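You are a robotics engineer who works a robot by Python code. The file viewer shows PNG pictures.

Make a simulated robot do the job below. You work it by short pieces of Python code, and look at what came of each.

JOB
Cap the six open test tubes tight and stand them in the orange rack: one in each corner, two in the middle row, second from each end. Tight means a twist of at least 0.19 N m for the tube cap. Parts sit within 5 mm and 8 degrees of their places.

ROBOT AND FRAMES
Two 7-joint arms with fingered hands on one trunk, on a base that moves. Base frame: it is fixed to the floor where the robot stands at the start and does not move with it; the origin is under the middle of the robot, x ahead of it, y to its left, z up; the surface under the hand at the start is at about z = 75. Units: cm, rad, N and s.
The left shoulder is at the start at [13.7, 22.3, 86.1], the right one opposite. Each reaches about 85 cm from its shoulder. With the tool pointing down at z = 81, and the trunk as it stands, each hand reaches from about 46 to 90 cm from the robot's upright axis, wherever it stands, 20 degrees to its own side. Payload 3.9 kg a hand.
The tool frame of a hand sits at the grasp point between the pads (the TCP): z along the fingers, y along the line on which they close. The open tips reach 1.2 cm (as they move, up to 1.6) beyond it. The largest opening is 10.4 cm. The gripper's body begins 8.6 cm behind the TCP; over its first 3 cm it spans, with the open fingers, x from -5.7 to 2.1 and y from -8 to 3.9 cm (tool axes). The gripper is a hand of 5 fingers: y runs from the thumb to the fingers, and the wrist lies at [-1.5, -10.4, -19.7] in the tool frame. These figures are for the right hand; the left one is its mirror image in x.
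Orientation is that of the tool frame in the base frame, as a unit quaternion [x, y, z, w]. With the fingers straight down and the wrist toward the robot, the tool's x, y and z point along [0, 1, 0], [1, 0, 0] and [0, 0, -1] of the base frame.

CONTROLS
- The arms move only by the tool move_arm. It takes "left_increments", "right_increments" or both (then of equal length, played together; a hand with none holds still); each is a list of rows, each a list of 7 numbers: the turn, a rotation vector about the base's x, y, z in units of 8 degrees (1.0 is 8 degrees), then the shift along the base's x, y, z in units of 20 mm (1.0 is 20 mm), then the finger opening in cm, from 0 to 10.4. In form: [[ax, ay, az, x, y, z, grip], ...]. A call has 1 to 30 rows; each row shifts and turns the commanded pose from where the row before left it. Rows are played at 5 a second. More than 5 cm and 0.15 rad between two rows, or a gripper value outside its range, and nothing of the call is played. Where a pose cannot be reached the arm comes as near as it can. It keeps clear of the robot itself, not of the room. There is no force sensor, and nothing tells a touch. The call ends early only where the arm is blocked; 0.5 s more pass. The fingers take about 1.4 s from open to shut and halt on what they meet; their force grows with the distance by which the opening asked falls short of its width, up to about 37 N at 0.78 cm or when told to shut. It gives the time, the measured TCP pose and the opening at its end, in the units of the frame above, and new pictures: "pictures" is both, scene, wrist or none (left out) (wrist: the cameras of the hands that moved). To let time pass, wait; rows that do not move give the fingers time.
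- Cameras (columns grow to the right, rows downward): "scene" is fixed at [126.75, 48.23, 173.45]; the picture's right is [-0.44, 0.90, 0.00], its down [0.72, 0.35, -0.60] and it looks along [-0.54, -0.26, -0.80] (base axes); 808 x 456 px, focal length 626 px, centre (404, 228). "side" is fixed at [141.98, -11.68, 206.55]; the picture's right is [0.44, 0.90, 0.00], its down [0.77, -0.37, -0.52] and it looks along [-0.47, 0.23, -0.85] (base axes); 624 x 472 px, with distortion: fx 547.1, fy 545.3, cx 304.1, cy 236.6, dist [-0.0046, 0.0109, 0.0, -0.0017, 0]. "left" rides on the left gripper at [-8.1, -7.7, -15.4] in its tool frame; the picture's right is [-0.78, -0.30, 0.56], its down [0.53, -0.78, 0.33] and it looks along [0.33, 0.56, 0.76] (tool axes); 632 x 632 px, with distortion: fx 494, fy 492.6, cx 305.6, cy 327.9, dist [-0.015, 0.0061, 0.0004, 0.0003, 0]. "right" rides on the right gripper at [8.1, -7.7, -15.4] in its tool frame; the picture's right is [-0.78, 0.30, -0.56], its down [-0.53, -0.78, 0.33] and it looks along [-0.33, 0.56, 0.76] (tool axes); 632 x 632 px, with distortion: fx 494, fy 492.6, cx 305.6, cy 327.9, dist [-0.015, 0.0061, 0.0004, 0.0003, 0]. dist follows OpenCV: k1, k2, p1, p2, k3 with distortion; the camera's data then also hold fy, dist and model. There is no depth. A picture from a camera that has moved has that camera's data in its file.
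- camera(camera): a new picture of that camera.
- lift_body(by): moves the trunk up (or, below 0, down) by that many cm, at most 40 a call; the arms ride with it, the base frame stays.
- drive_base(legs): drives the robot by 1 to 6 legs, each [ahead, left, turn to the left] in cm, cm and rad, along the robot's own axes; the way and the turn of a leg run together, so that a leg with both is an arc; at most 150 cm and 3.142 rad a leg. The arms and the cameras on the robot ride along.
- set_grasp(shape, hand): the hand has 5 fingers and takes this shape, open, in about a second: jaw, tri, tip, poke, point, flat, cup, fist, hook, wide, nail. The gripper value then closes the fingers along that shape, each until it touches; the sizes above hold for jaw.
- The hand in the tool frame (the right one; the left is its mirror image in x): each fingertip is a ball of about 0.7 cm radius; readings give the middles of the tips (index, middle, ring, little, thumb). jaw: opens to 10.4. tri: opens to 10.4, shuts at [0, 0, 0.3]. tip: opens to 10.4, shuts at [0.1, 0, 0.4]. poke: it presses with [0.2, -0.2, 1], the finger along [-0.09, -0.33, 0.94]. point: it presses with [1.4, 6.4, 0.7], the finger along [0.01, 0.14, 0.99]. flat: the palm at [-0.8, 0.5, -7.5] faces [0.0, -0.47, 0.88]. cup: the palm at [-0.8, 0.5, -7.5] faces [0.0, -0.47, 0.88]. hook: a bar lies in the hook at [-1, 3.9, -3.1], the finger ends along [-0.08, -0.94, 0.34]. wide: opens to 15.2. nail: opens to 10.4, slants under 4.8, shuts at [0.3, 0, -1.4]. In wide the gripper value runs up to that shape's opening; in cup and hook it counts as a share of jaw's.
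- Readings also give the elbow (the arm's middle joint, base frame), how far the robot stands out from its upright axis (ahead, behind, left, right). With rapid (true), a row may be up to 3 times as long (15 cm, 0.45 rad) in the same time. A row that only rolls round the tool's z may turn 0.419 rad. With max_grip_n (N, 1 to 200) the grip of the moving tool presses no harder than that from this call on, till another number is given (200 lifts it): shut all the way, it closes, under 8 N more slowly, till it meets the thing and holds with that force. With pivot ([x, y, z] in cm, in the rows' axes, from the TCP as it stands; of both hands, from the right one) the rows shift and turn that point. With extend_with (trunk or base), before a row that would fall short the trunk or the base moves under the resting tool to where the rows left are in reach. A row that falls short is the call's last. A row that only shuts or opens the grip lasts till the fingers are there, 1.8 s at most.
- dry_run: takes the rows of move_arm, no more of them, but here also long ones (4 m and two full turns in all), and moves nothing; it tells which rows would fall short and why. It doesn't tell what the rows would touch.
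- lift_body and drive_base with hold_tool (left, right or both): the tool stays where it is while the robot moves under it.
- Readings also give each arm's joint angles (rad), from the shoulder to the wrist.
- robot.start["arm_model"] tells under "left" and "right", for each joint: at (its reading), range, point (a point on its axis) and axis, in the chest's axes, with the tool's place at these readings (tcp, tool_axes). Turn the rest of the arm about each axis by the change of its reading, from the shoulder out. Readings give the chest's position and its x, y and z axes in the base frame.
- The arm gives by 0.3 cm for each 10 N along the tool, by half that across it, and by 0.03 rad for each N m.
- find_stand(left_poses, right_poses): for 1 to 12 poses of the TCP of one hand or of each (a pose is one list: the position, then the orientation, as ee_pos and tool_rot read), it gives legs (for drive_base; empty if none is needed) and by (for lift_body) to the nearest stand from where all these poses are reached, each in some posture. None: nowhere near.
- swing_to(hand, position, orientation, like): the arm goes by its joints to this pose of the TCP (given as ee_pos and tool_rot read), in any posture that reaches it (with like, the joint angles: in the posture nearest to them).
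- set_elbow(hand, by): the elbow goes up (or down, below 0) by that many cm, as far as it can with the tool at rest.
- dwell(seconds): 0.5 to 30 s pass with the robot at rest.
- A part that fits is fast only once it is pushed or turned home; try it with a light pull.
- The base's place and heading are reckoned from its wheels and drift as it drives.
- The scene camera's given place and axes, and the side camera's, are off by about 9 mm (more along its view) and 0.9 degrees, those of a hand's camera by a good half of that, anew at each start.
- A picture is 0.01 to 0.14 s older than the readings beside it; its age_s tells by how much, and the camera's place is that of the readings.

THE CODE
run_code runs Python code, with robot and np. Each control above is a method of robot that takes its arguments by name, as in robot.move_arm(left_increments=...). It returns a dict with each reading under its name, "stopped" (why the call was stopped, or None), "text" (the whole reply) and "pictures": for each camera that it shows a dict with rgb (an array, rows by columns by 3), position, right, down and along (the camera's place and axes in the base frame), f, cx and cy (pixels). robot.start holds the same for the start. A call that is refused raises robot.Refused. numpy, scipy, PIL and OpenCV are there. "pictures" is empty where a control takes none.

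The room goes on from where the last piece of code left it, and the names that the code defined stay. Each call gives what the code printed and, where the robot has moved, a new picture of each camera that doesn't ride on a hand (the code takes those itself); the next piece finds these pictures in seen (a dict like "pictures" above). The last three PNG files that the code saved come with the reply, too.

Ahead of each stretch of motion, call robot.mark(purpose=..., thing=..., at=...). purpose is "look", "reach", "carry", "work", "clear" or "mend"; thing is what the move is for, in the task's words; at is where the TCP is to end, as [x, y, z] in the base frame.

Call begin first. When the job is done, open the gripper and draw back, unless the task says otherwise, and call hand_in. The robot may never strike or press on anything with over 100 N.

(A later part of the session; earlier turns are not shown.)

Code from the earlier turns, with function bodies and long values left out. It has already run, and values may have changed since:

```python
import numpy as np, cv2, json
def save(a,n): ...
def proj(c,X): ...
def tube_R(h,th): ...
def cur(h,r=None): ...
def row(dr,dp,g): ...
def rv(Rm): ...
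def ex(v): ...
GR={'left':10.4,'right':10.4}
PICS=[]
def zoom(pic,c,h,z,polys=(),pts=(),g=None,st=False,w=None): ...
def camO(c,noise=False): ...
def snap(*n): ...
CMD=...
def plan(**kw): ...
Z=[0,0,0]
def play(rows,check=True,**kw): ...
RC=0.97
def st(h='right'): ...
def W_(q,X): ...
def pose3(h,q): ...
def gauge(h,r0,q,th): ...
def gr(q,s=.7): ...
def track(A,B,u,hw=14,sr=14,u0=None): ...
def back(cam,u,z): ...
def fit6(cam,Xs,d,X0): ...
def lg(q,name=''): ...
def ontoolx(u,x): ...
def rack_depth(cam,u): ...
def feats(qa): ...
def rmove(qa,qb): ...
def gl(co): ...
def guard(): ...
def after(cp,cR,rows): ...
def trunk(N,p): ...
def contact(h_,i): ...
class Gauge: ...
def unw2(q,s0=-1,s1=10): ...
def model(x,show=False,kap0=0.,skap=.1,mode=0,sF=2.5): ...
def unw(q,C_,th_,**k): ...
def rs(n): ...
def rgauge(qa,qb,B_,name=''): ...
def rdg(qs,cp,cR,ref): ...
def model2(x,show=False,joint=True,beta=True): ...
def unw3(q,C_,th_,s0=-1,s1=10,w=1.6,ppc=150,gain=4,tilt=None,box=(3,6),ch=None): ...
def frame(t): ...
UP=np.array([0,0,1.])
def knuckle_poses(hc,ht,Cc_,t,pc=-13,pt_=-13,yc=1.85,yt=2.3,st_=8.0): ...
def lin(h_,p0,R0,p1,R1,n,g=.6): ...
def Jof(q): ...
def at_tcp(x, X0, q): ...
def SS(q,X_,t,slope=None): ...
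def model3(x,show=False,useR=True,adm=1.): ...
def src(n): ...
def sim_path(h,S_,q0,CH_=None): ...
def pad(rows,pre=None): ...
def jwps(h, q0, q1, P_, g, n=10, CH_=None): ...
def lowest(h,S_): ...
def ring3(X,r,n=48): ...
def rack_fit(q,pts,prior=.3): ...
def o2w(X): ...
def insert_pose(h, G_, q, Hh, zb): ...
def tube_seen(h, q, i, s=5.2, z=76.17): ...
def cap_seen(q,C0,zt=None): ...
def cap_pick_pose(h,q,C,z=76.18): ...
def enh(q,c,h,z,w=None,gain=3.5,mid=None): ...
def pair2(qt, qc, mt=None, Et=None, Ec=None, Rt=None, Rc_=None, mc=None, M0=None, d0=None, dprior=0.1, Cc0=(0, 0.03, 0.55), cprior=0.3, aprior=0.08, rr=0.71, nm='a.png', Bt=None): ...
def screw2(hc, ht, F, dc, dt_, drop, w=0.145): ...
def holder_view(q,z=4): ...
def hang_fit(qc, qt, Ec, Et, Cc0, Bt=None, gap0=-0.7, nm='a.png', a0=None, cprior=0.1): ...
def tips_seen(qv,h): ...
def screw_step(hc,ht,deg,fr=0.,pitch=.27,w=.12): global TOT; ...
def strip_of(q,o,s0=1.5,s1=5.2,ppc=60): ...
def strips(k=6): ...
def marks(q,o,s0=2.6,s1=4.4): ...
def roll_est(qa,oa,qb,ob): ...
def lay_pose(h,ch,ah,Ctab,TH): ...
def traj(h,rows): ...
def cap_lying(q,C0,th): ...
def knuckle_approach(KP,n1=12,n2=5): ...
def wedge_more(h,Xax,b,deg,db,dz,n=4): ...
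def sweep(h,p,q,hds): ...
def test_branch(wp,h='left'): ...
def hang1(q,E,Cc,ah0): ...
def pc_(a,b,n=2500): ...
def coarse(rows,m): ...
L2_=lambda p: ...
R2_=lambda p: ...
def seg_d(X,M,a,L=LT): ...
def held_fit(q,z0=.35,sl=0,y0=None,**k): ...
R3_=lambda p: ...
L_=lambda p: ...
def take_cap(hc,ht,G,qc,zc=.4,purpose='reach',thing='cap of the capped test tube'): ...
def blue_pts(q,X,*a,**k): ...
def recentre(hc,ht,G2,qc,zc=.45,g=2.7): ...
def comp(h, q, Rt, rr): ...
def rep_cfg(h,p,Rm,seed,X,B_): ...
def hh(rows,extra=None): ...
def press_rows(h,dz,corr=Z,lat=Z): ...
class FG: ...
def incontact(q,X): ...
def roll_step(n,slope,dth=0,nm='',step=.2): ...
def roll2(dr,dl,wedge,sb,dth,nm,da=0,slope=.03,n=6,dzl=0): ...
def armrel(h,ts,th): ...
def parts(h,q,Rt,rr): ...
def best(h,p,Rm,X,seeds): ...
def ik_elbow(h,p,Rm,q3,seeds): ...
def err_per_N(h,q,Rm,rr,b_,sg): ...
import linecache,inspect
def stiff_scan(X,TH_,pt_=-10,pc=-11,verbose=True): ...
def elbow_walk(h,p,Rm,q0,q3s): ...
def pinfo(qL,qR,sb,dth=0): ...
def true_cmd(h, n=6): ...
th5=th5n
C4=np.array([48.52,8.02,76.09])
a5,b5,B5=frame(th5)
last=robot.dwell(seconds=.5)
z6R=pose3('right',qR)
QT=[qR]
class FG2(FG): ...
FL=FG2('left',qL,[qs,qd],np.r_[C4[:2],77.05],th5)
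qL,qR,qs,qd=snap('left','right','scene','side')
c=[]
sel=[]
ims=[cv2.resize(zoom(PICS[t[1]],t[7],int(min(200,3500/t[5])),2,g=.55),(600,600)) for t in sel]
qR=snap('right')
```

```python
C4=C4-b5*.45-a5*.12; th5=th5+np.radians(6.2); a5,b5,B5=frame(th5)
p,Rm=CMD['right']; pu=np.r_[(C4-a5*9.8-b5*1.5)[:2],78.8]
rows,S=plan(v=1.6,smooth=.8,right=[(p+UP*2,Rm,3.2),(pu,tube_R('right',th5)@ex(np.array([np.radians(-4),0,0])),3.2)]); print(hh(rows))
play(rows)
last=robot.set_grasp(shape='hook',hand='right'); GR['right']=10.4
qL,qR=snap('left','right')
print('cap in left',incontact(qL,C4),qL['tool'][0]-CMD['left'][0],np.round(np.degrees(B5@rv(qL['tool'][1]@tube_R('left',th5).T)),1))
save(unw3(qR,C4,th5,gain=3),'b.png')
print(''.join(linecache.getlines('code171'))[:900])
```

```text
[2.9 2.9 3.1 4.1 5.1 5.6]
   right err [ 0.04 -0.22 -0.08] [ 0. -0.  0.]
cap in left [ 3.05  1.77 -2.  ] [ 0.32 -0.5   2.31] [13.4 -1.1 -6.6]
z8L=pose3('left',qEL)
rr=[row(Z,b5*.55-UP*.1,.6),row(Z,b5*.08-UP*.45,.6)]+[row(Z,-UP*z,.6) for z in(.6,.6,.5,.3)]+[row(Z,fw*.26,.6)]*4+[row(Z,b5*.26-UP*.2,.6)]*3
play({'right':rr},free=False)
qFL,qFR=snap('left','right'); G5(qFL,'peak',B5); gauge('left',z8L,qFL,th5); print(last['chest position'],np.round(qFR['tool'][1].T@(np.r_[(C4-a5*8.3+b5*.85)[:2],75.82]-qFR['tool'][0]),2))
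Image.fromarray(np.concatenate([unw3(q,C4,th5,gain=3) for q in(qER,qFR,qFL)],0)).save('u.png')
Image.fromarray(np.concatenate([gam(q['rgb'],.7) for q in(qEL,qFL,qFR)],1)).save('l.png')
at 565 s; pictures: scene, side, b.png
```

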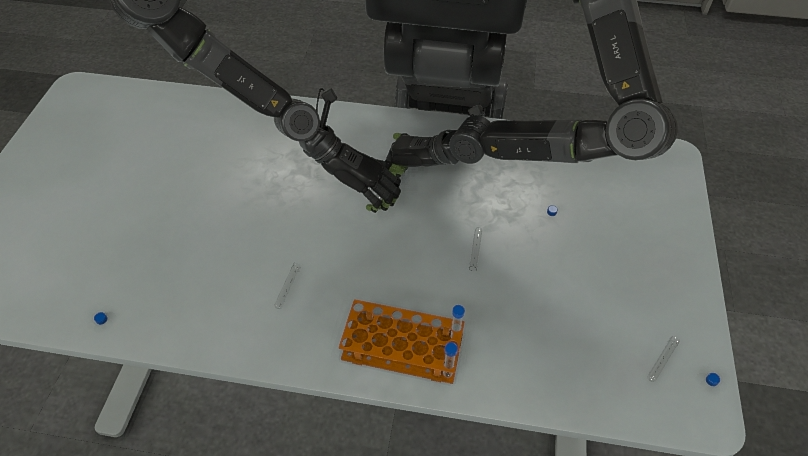

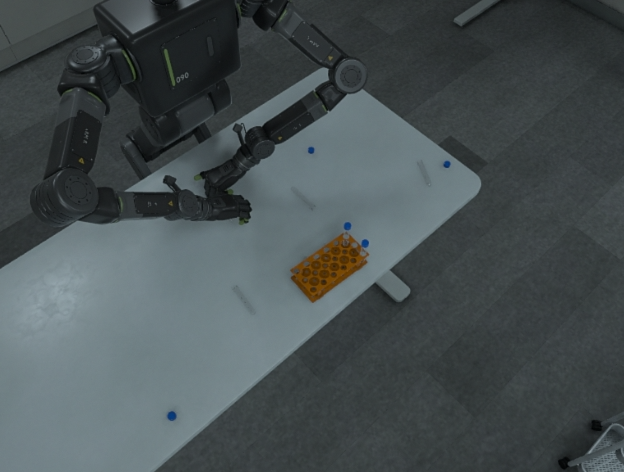

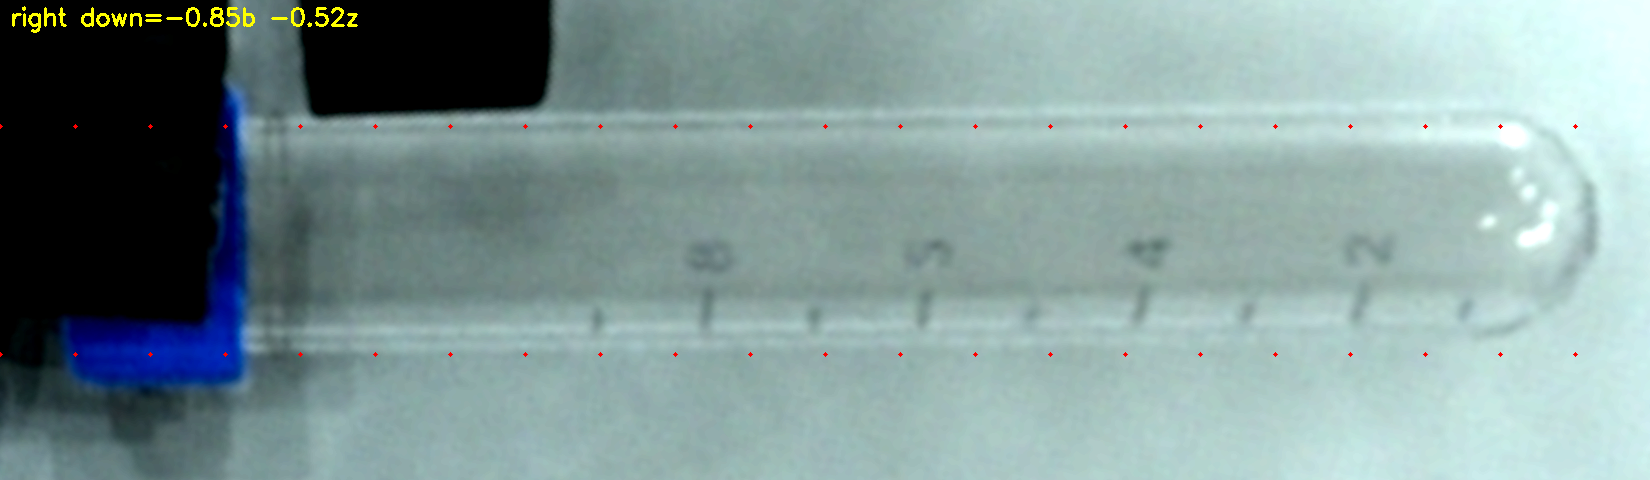

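```python
KP=knuckle_poses('left','right',C4,th5,yt=2.75,st_=8.3,pt_=-10.7,pc=-11)
rows=knuckle_approach({'right':KP['right']},n1=7); print(len(rows['right']))
robot.mark(purpose='reach',thing='third test tube (knuckle on its end)',at=[float(v) for v in KP['right'][0]+UP*.5])
play(rows,free=False,max_grip_n=200); st('right')
qBL,qBR,qBs,qBd=snap('left','right','scene','side')
FL=FG2('left',qBL,[qBs,qBd],np.r_[C4[:2],77.05],th5); z6R=pose3('right',qBR); eR=qBR['tool'][0]-CMD['right'][0]; print(eR)
if last['right_grip_width']<.45:
    robot.mark(purpose='work',thing='tube cap (tighten by rolling the tube on the table)',at=[float(v) for v in KP['right'][0]+b5*1.2])
    bb=frame(th5+np.radians(2))[1]
    rows={'right':[row(Z,-UP*.5-eR*.7,.6)]+[row(Z,(-UP*1.88-b5*.25+a5*.12)*f,.6) for f in(.2,.28,.28,.24)]+[row(Z,(bb+UP*.03)*.22,.6)]*6}
    play(rows,free=False)
    qL,qR,qs,qd=snap('left','right','scene','side'); FL(qL,[qs,qd],'rolled'); gauge('right',z6R,qR,th5); print(last['stopped']); QT=[qBR,qR]
    pinfo(qL,qR,.4)
    save(np.vstack([unw3(q,C4,th5,gain=3) for q in QT]),'b.png')
```

```text
12
   right err [ 0.02 -0.1  -0.02] [-0.   -0.    0.01]
   right w 0.26 I [0.69, 0.11, -5.24] M [-1.04, 0.17, -4.85] T [4.98, 4.77, -4.19]
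[-0.01 -0.09 -0.09]
   right err [0.01 0.2  1.89] [0.04 0.02 0.  ]
rolled give mm [-0.7  4.1 -0.8] mrad [ 5.3  0.4 10.3] | N by pose [0.3 9.5 0.4] 10 both [1.8 9.8 0.9] twist 0.189 Nm
  right give mm (along, across, up) [-1.4  2.1 18.8] turn mrad [-42.3  15.4   2.2]
None
   contact [ 0.74  1.84 -2.09] pitch R [-13.   -4.3   0.6] L [13.7 -1.4 -6. ] |err| R 1.87 L 2.31
at 570 s; pictures: scene, side, b.png
```

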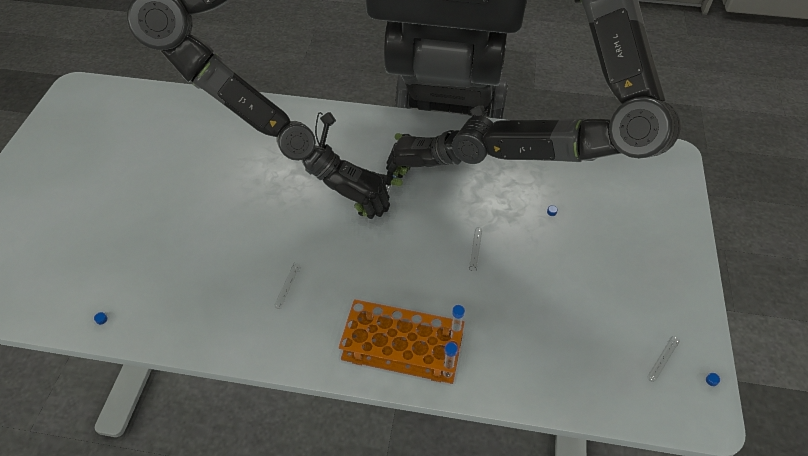

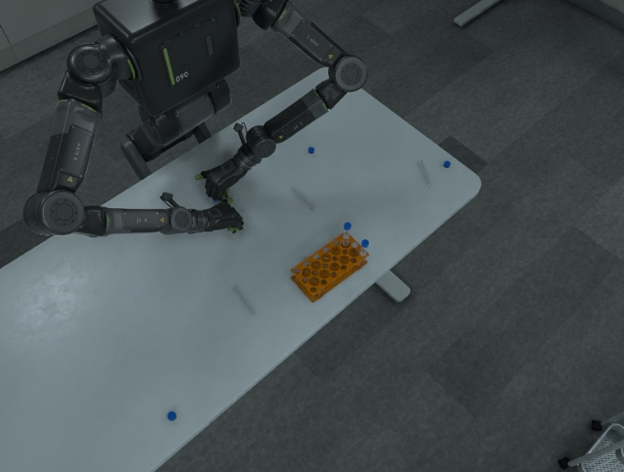

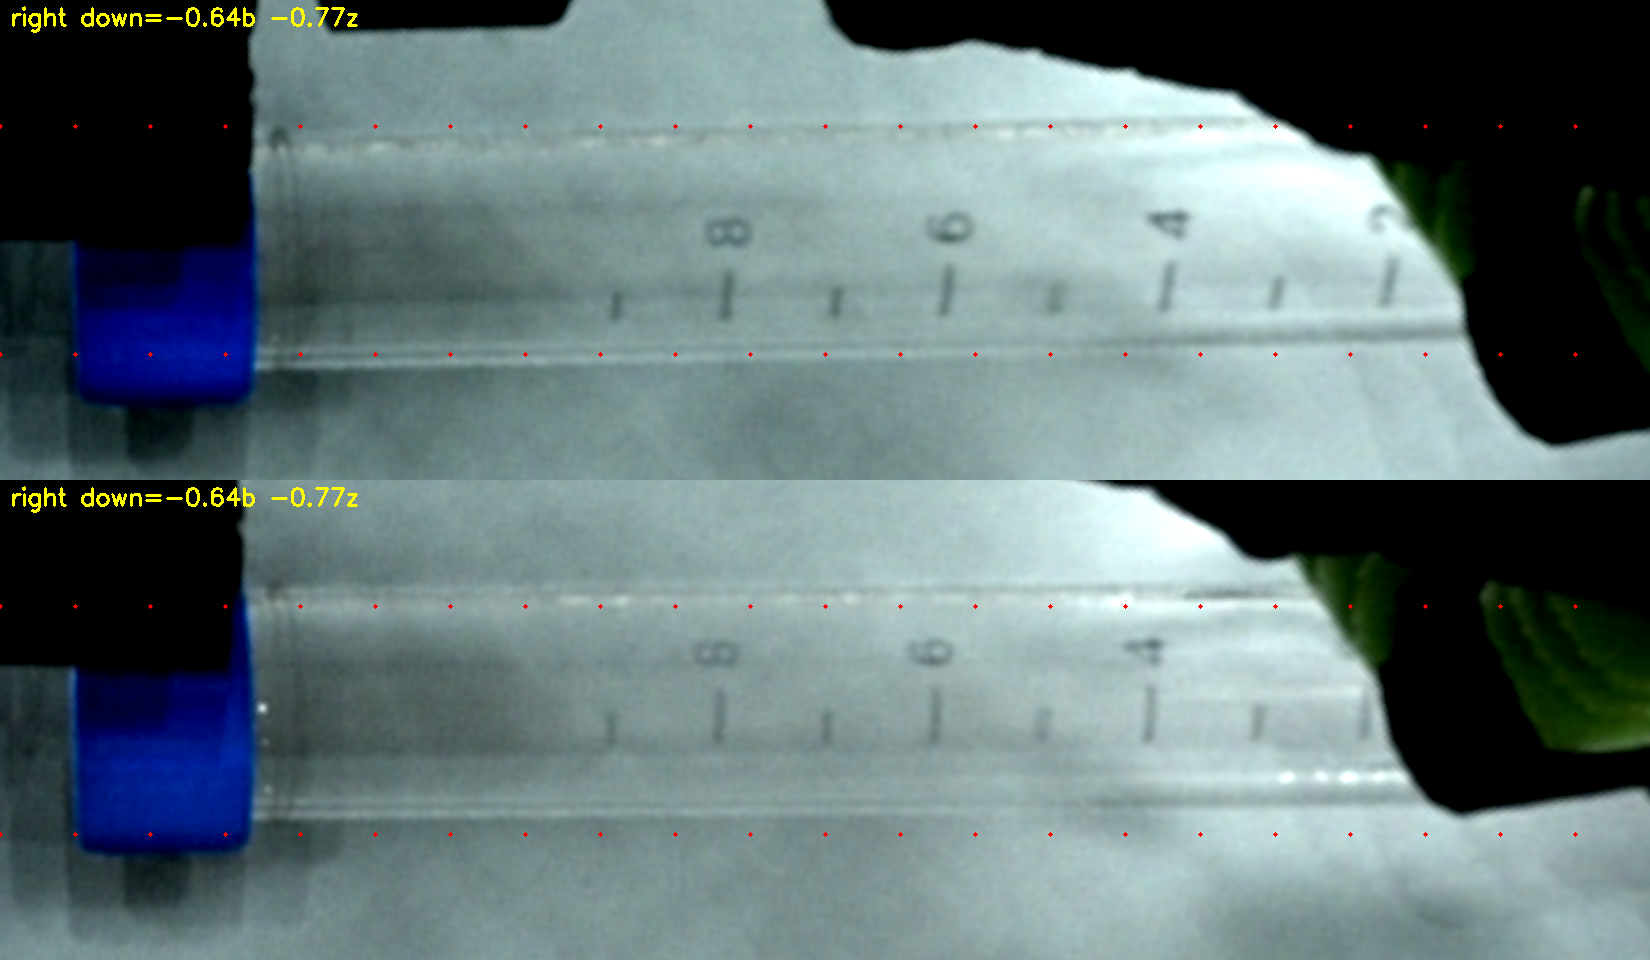

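```python
bb=frame(th5+np.radians(2))[1]; v=-a5*np.radians(1.0)
rows={'right':[row(v,bb*.55-UP*.72,.6),row(Z,bb*.45+UP*.02,.6)]}
t_=last['time']; cmdR=CMD['right'][0]+bb*1.0-UP*.7; cmdL=CMD['left']
play(rows,free=False); print(last['time']-t_)
qL,qR,qs,qd=snap('left','right','scene','side'); FL(qL,[qs,qd],'stroke'); gauge('right',z6R,qR,th5); print(last['stopped']); QT.append(qR)
pinfo(qL,qR,.7); print(B5@(qR['tool'][0]-cmdR))
save(np.vstack([unw3(q,C4,th5,gain=3) for q in QT]),'b.png')
```

```text
right err [ 0.41 -0.49  2.56] [0.04 0.03 0.01]
STOPPED stopped in row 2 (right hand): the arm was blocked; the commanded pose is now the measured one
0.8999999999999773
stroke give mm [-0.9  3.9  0.7] mrad [ 18.4 -12.8  10.9] | N by pose [ 3.1 13.3  8.4] 10 both [-1.  11.3  3.3] twist 0.219 Nm
  right give mm (along, across, up) [0.3 0.9 2.5] turn mrad [-2.3  1.6 -5.3]
stopped in row 2 (right hand): the arm was blocked; the commanded pose is now the measured one
   contact [ 1.02  1.91 -1.96] pitch R [-14.5  -3.7   0.6] L [14.4 -2.  -6.1] |err| R 0.09 L 2.36
[-0.33 -0.56  2.64]
at 571 s; pictures: scene, side, b.png
```

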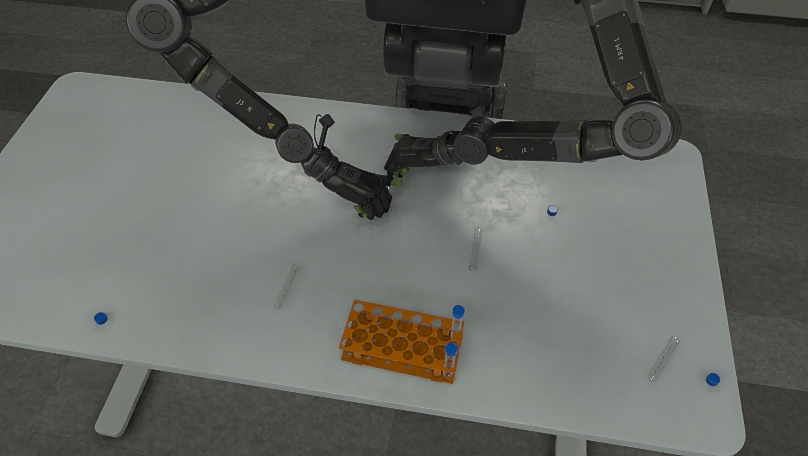

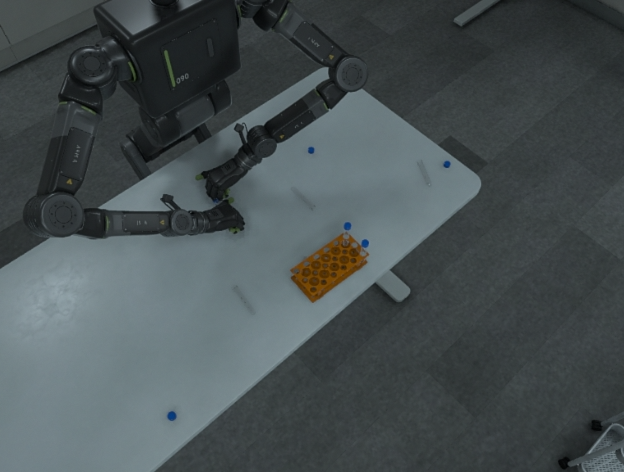

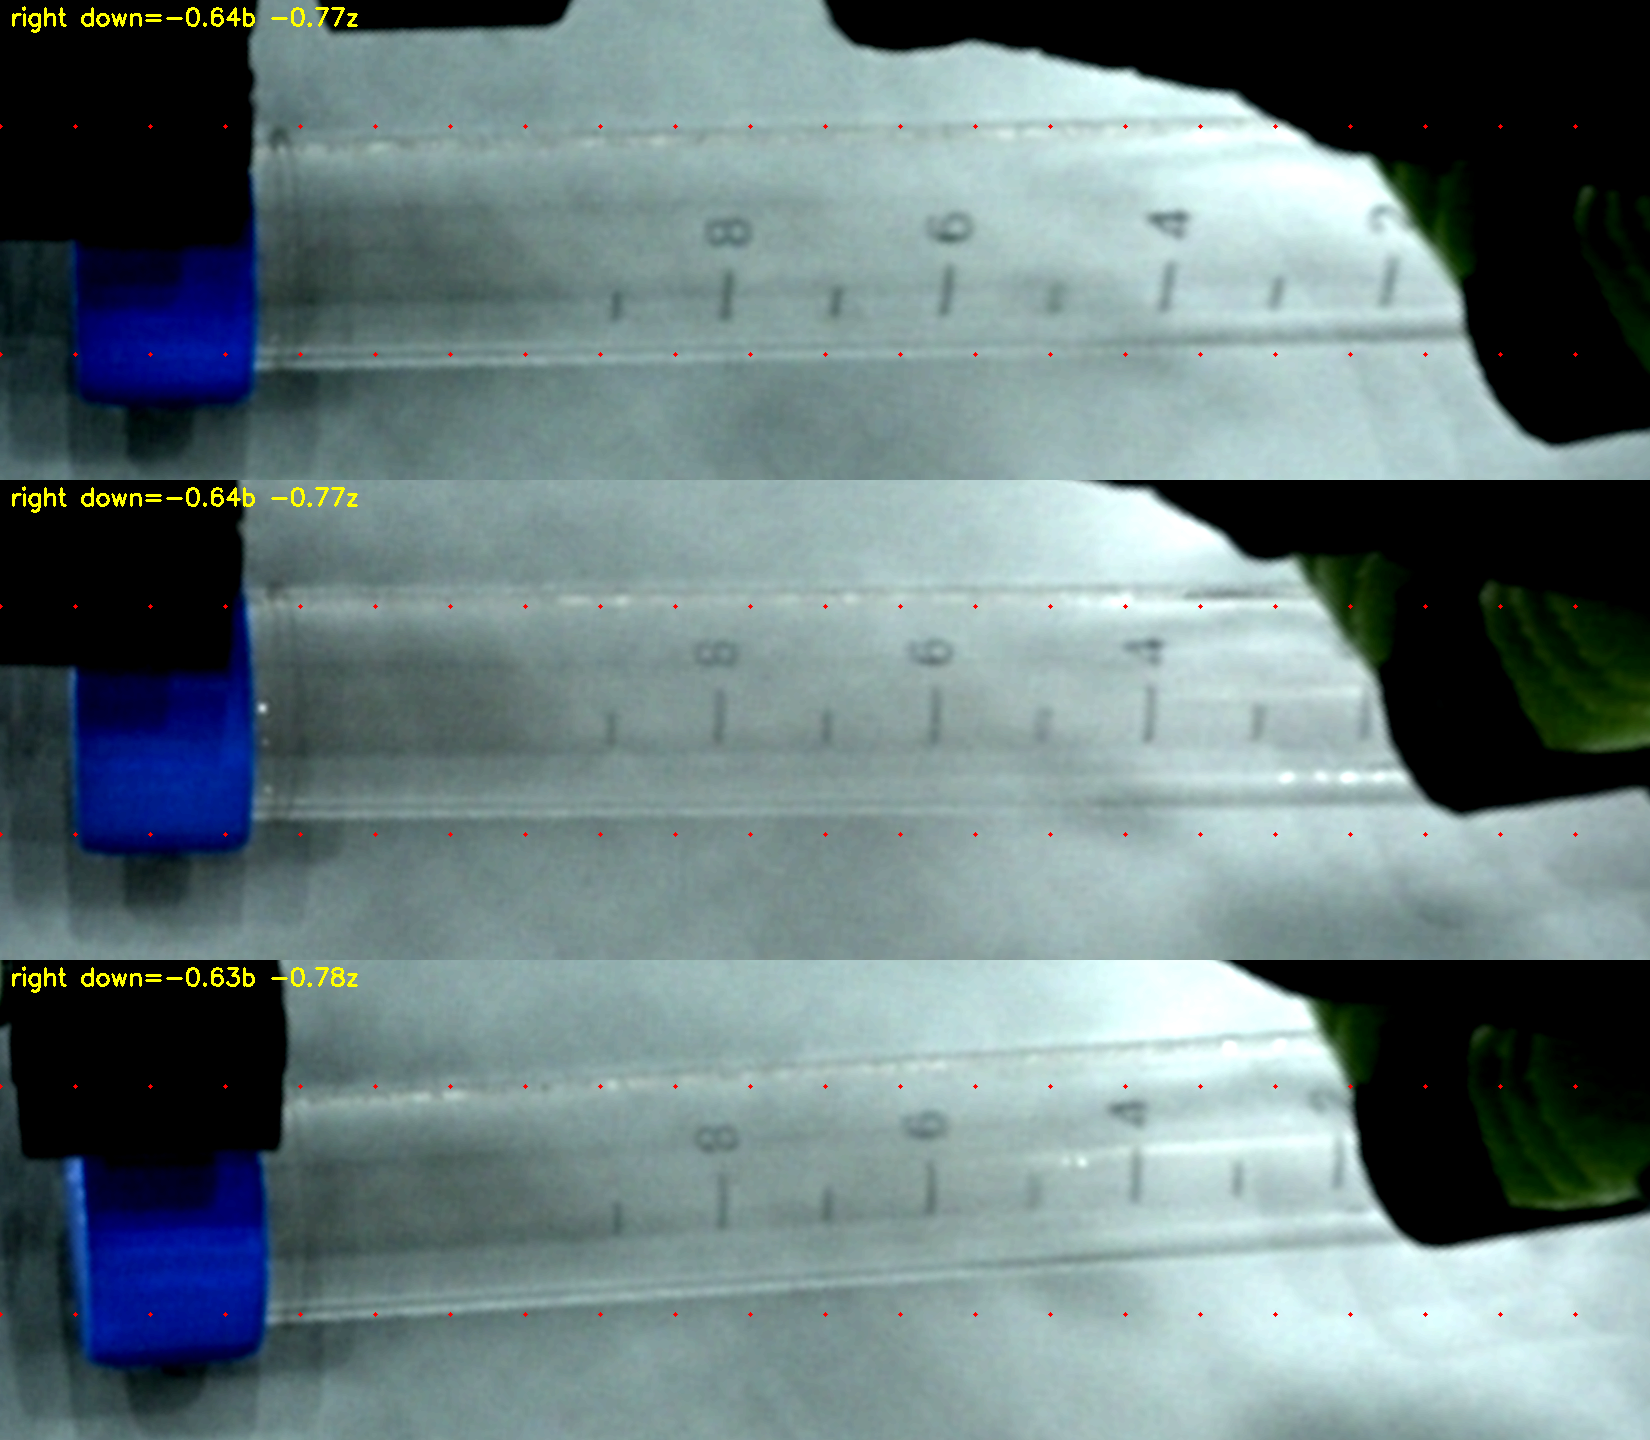

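```python
for h,q in(('left',qL),('right',qR)):
    p,Rm,P=true_cmd(h); T=np.array(last[h+'_fingertips']); Rm=q['tool'][1]; CMD[h]=((P-T@Rm.T).mean(0),Rm); print(h,CMD[h][0],q['tool'][0])
print('left at the stop vs baseline',B5@(CMD['left'][0]-qBL['tool'][0]),' right vs before',B5@(CMD['right'][0]-QT[1]['tool'][0]))
def ribs(q,C_,th_,nav=6):
    cam=camO(q); a_=np.array([np.cos(th_),np.sin(th_),0]); v=cam['position']-C_; v-=a_*(v@a_); v/=np.linalg.norm(v); n=np.cross(a_,v)
    ph=np.radians(np.arange(-80,80,.5)); S_=np.linspace(-.4,.4,60); X_=C_+a_*S_[None,:,None]+RC*(np.cos(ph)[:,None,None]*v+np.sin(ph)[:,None,None]*n)
    u_=proj(cam,X_.reshape(-1,3)).reshape(len(ph),60,2)-.5
    return cv2.remap(q['rgb'].astype(np.float32),u_[...,0].astype(np.float32),u_[...,1].astype(np.float32),cv2.INTER_CUBIC)
ims=[]
for q in QT:
    im=zoom(q,proj(camO(q),C4)[0],42,7,g=.6).astype(float); g_=im.sum(2); hp=g_-cv2.GaussianBlur(g_,(0,0),14); ims.append(np.vstack([im,np.clip(128+hp*5,0,255)[...,None].repeat(3,2)]).astype(np.uint8))
save(np.hstack(ims),'a.png')
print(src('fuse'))
```

```text
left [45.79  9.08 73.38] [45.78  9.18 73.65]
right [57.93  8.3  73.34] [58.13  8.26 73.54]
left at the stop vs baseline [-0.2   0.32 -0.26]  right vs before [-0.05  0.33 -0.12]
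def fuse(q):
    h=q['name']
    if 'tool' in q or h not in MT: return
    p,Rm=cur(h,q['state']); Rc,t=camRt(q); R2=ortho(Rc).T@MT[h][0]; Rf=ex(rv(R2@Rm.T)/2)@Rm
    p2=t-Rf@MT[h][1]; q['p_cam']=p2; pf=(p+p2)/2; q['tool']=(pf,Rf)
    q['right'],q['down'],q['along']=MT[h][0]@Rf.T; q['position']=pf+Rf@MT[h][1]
at 571 s; pictures: scene, side, a.png
```

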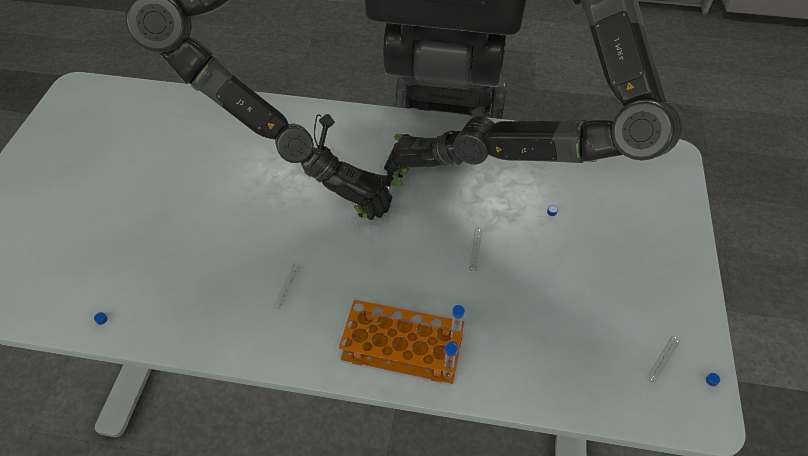

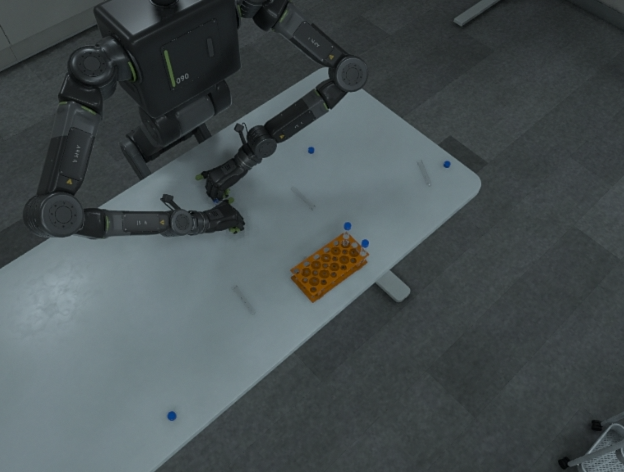

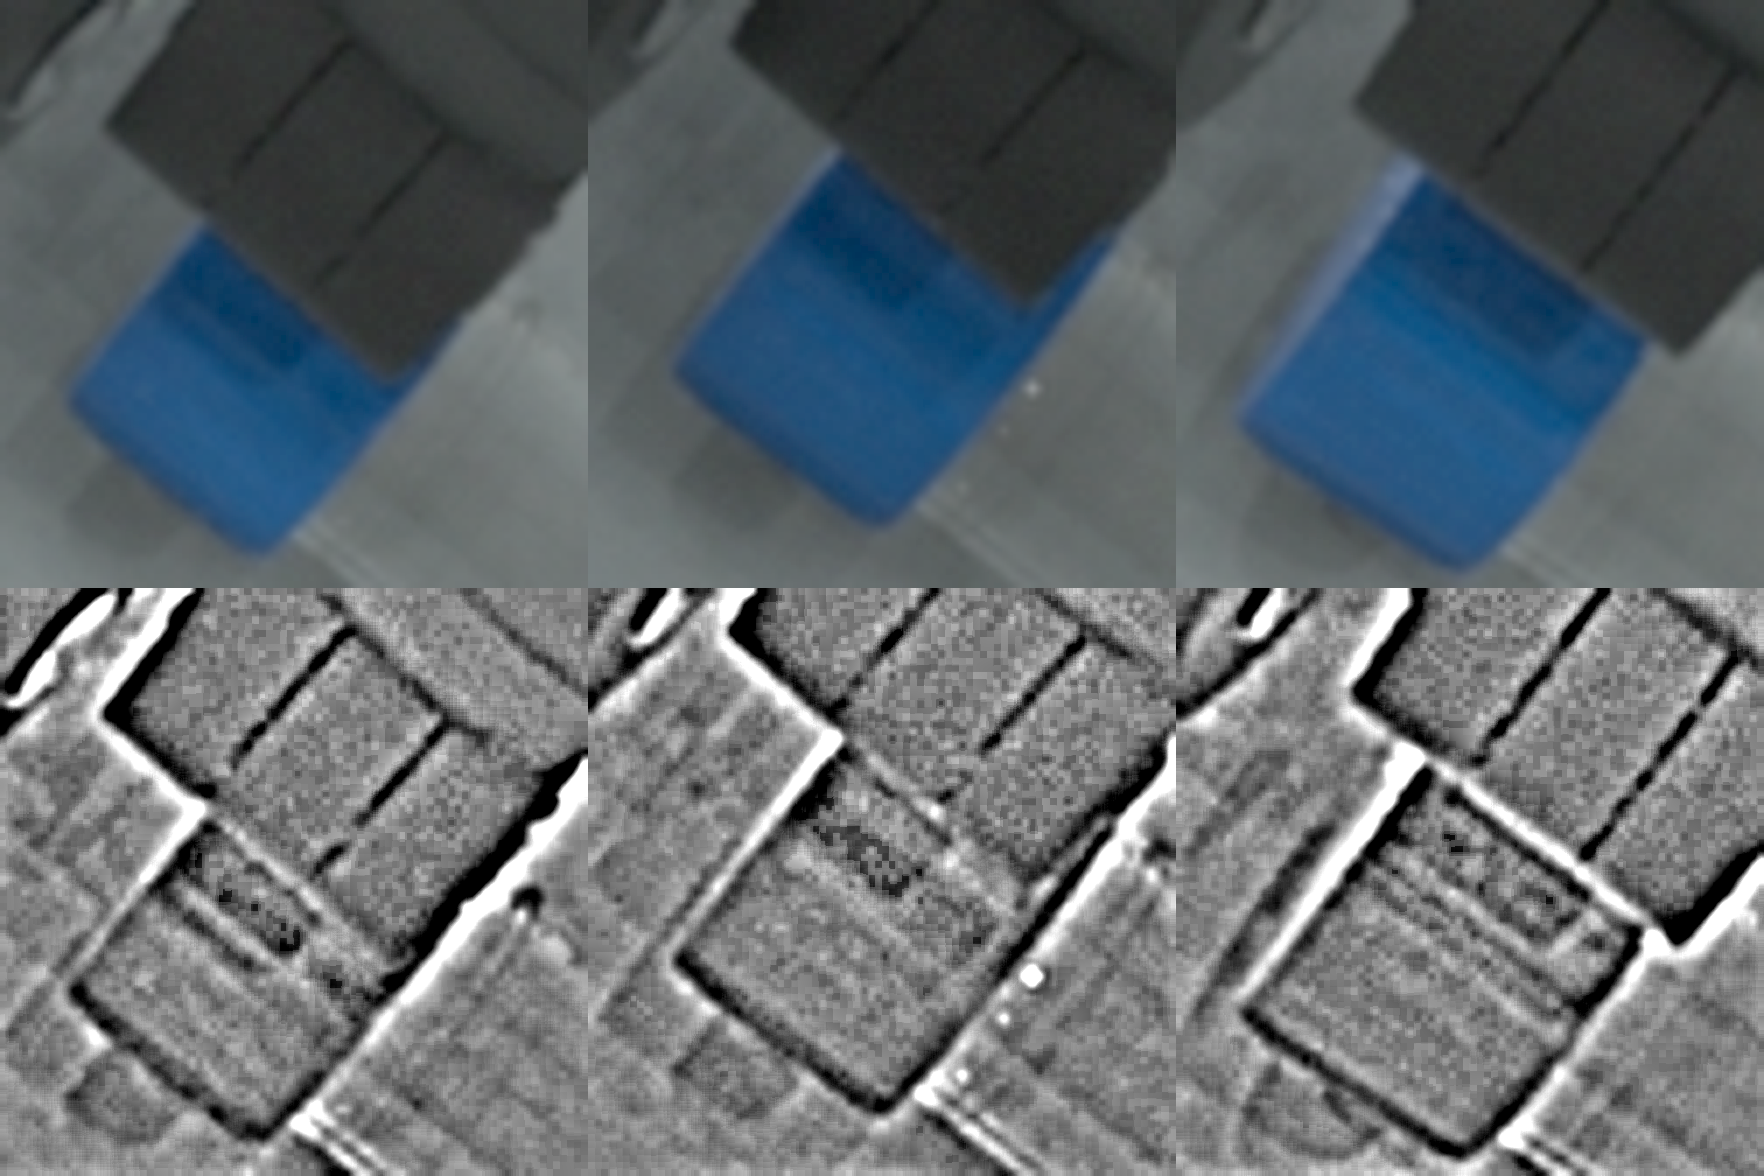

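```python
th5=th5+np.radians(3.3); a5,b5,B5=frame(th5); C4=C4+b5*.1
robot.mark(purpose='look',thing='tube cap (feel how well it grips the table)',at=[float(v) for v in CMD['left'][0]+a5*1.0])
p,Rm=CMD['left']; v=-a5*np.radians(2.5)+b5*np.radians(2.0)
play({'left':[row(v*f,(-UP*1.45+b5*.4+a5*.15)*f,.6) for f in(.2,.3,.3,.2)],'right':[row(Z,UP*.2,.6)]*4},free=False)
qBL,qBR,qBs,qBd=snap('left','right','scene','side'); FL=FG2('left',qBL,[qBs,qBd],np.r_[C4[:2],77.05],th5); QD=[(qBL,qBR)]; print(last['left_fingertips'][2])
play({'left':[row(Z,a5*.2,.6)]*3},free=False)
qL,qR,qs,qd=snap('left','right','scene','side'); FL(qL,[qs,qd],'drag .6'); QD.append((qL,qR)); print(last['left_fingertips'][2])
save(np.vstack([unw3(q[1],C4,th5,gain=3,s0=-2.5,s1=6) for q in QD]),'b.png')
```

```text
left err [-0.03 -0.35  1.73] [-0.02 -0.02 -0.01]
   right err [ 0.07  0.01 -0.16] [-0.01 -0.01  0.  ]
[2.72, -0.02, -5.46]
   left err [ 0.36 -0.14  1.61] [-0.02 -0.02  0.  ]
drag .6 give mm [-4.2  0.5  0.1] mrad [1.5 1.2 9.2] | N by pose [-10.    0.5   2. ] 10 both [-11.3  -2.    0.7] twist -0.039 Nm
[2.63, -0.18, -5.38]
at 574 s; pictures: scene, side, b.png
```

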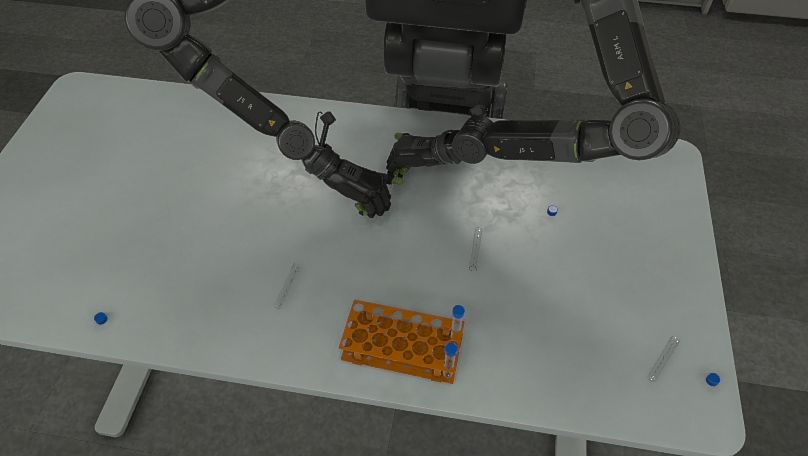

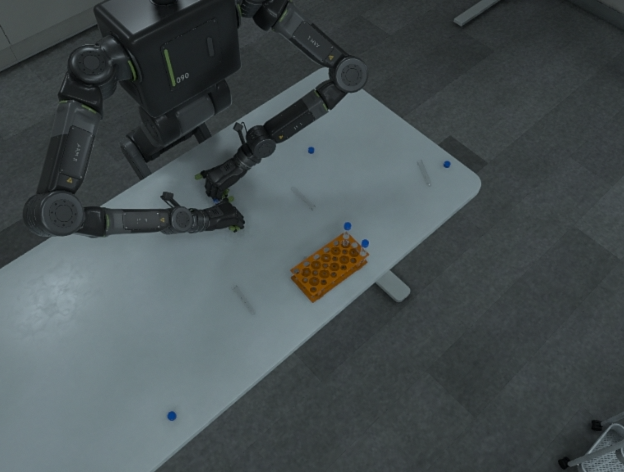

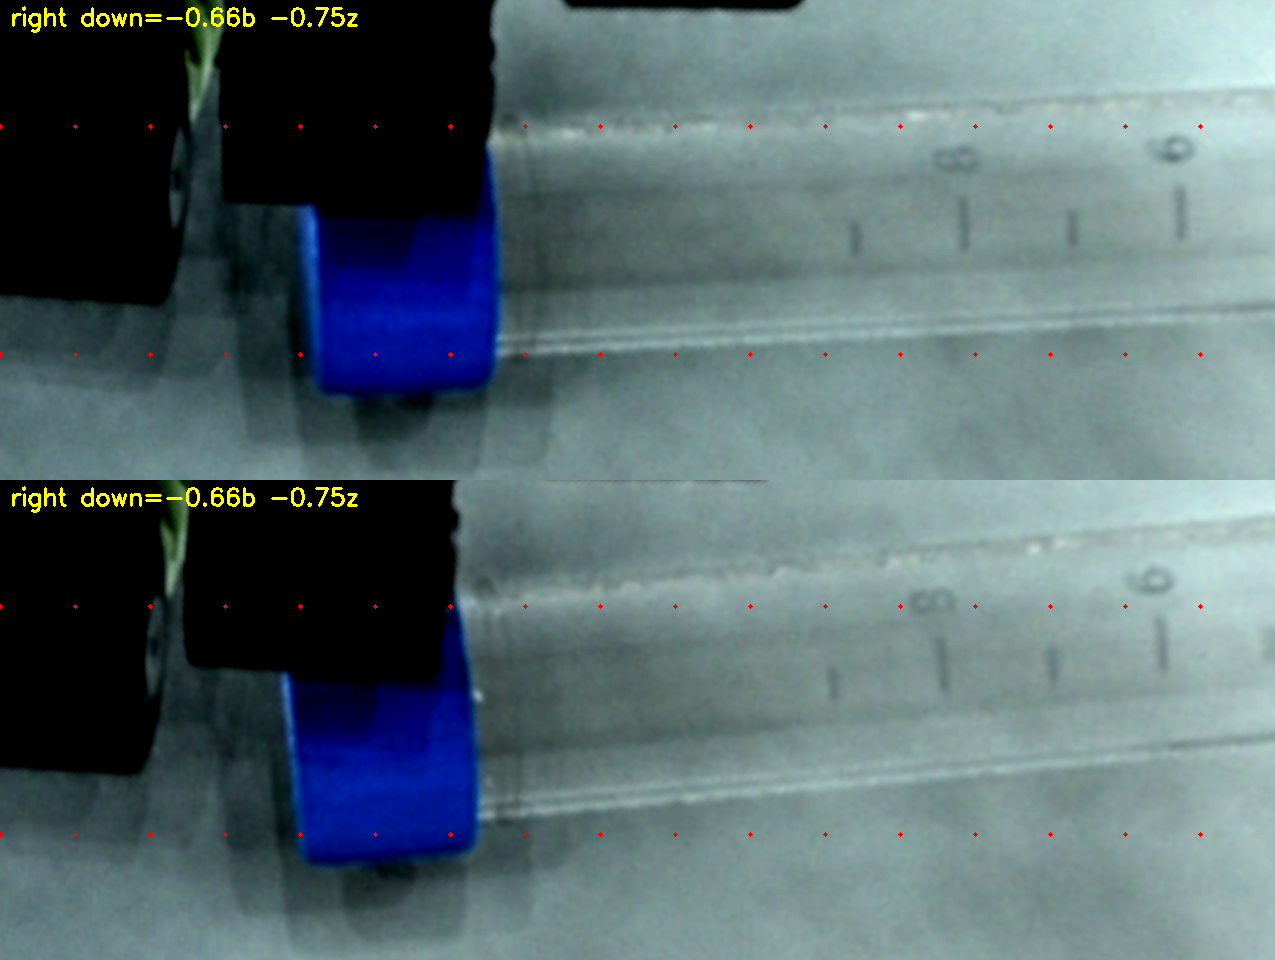

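```python
play({'left':[row(Z,-a5*.25,.6)]*6},free=False)
qL,qR,qs,qd=snap('left','right','scene','side'); FL(qL,[qs,qd],'drag -.9'); QD.append((qL,qR)); print(last['left_fingertips'][2])
save(np.vstack([unw3(q[1],C4,th5,gain=3,s0=-2.5,s1=6) for q in QD]),'b.png')
```

```text
left err [-0.63 -0.61  1.52] [-0.03 -0.02 -0.01]
drag -.9 give mm [ 6.1 -1.2 -0.4] mrad [ 3.5 -1.8 -7.6] | N by pose [14.   1.2 -1.4] 10 both [16.7  0.1  0.3] twist 0.002 Nm
[2.71, -0.15, -5.36]
at 575 s; pictures: scene, side, b.png
```

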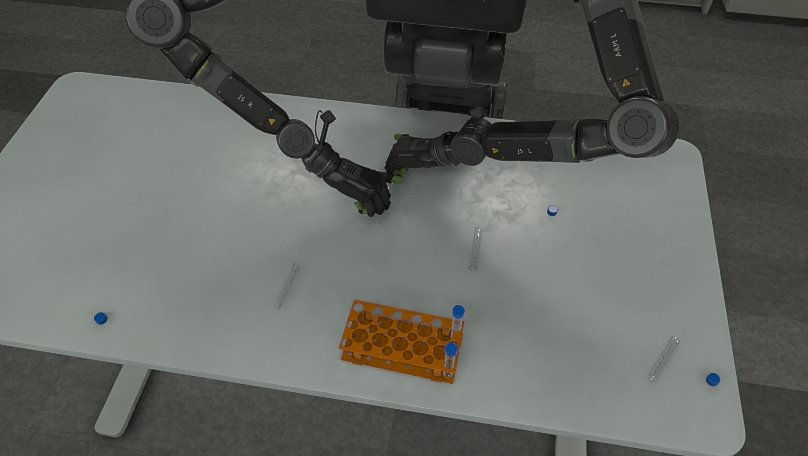

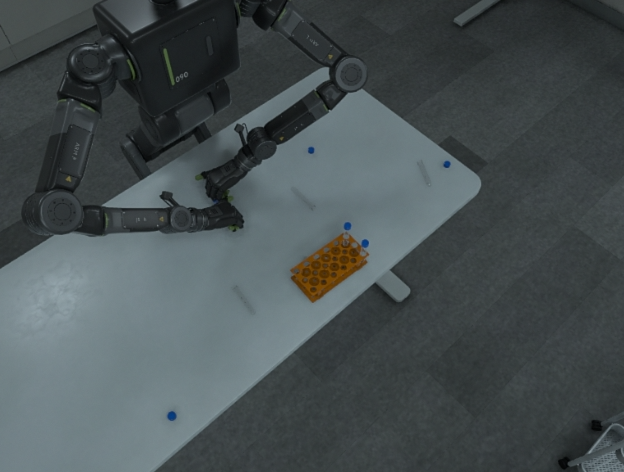

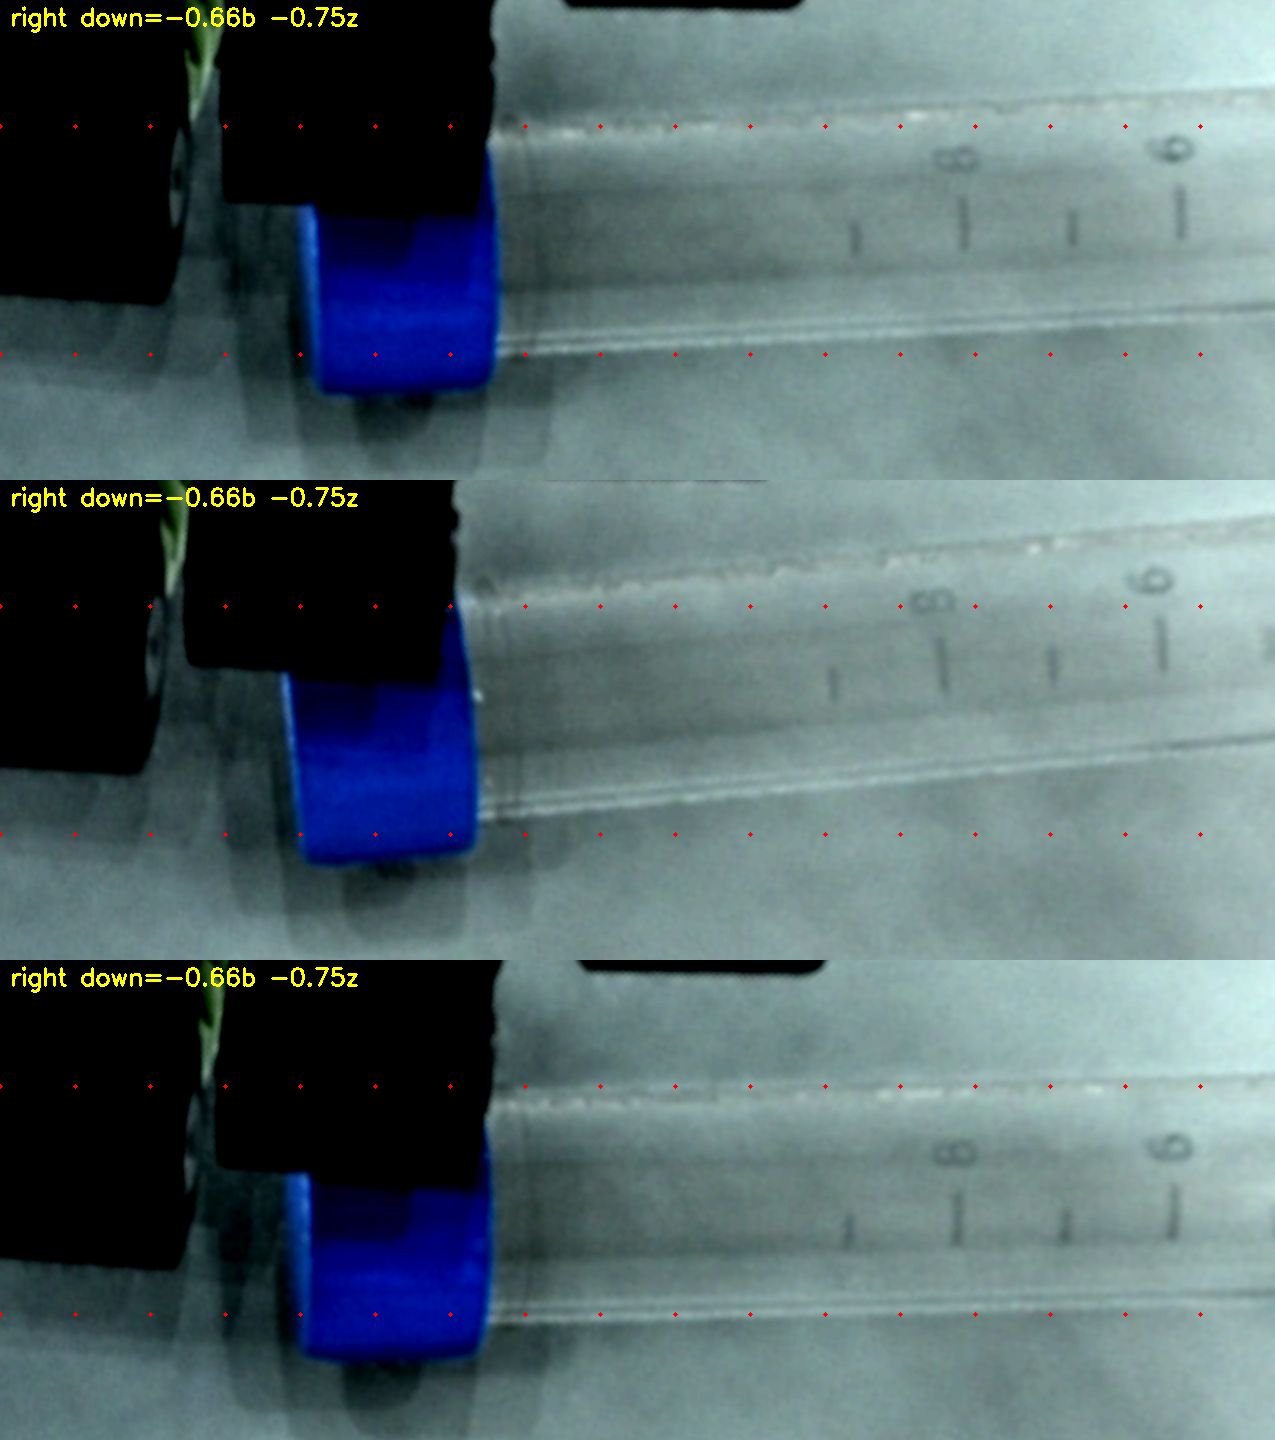

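```python
play({'left':[row(Z,-a5*.22,.6)]*4},free=False)
qL,qR,qs,qd=snap('left','right','scene','side'); FL(qL,[qs,qd],'drag -1.8'); QD.append((qL,qR)); print(last['left_fingertips'][2],last['stopped'])
save(np.vstack([unw3(q[1],C4,th5,gain=3,s0=-2.5,s1=6) for q in QD[-2:]]),'b.png')
```

```text
left err [-0.68 -0.54  1.58] [-0.03 -0.02 -0.02]
drag -1.8 give mm [ 7.  -0.6 -0.3] mrad [  3.1  -2.4 -10.8] | N by pose [16.7  1.9 -1.7] 10 both [19.5  0.2  0.4] twist 0.003 Nm
[2.7, -0.23, -5.39] None
at 577 s; pictures: scene, side, b.png
```

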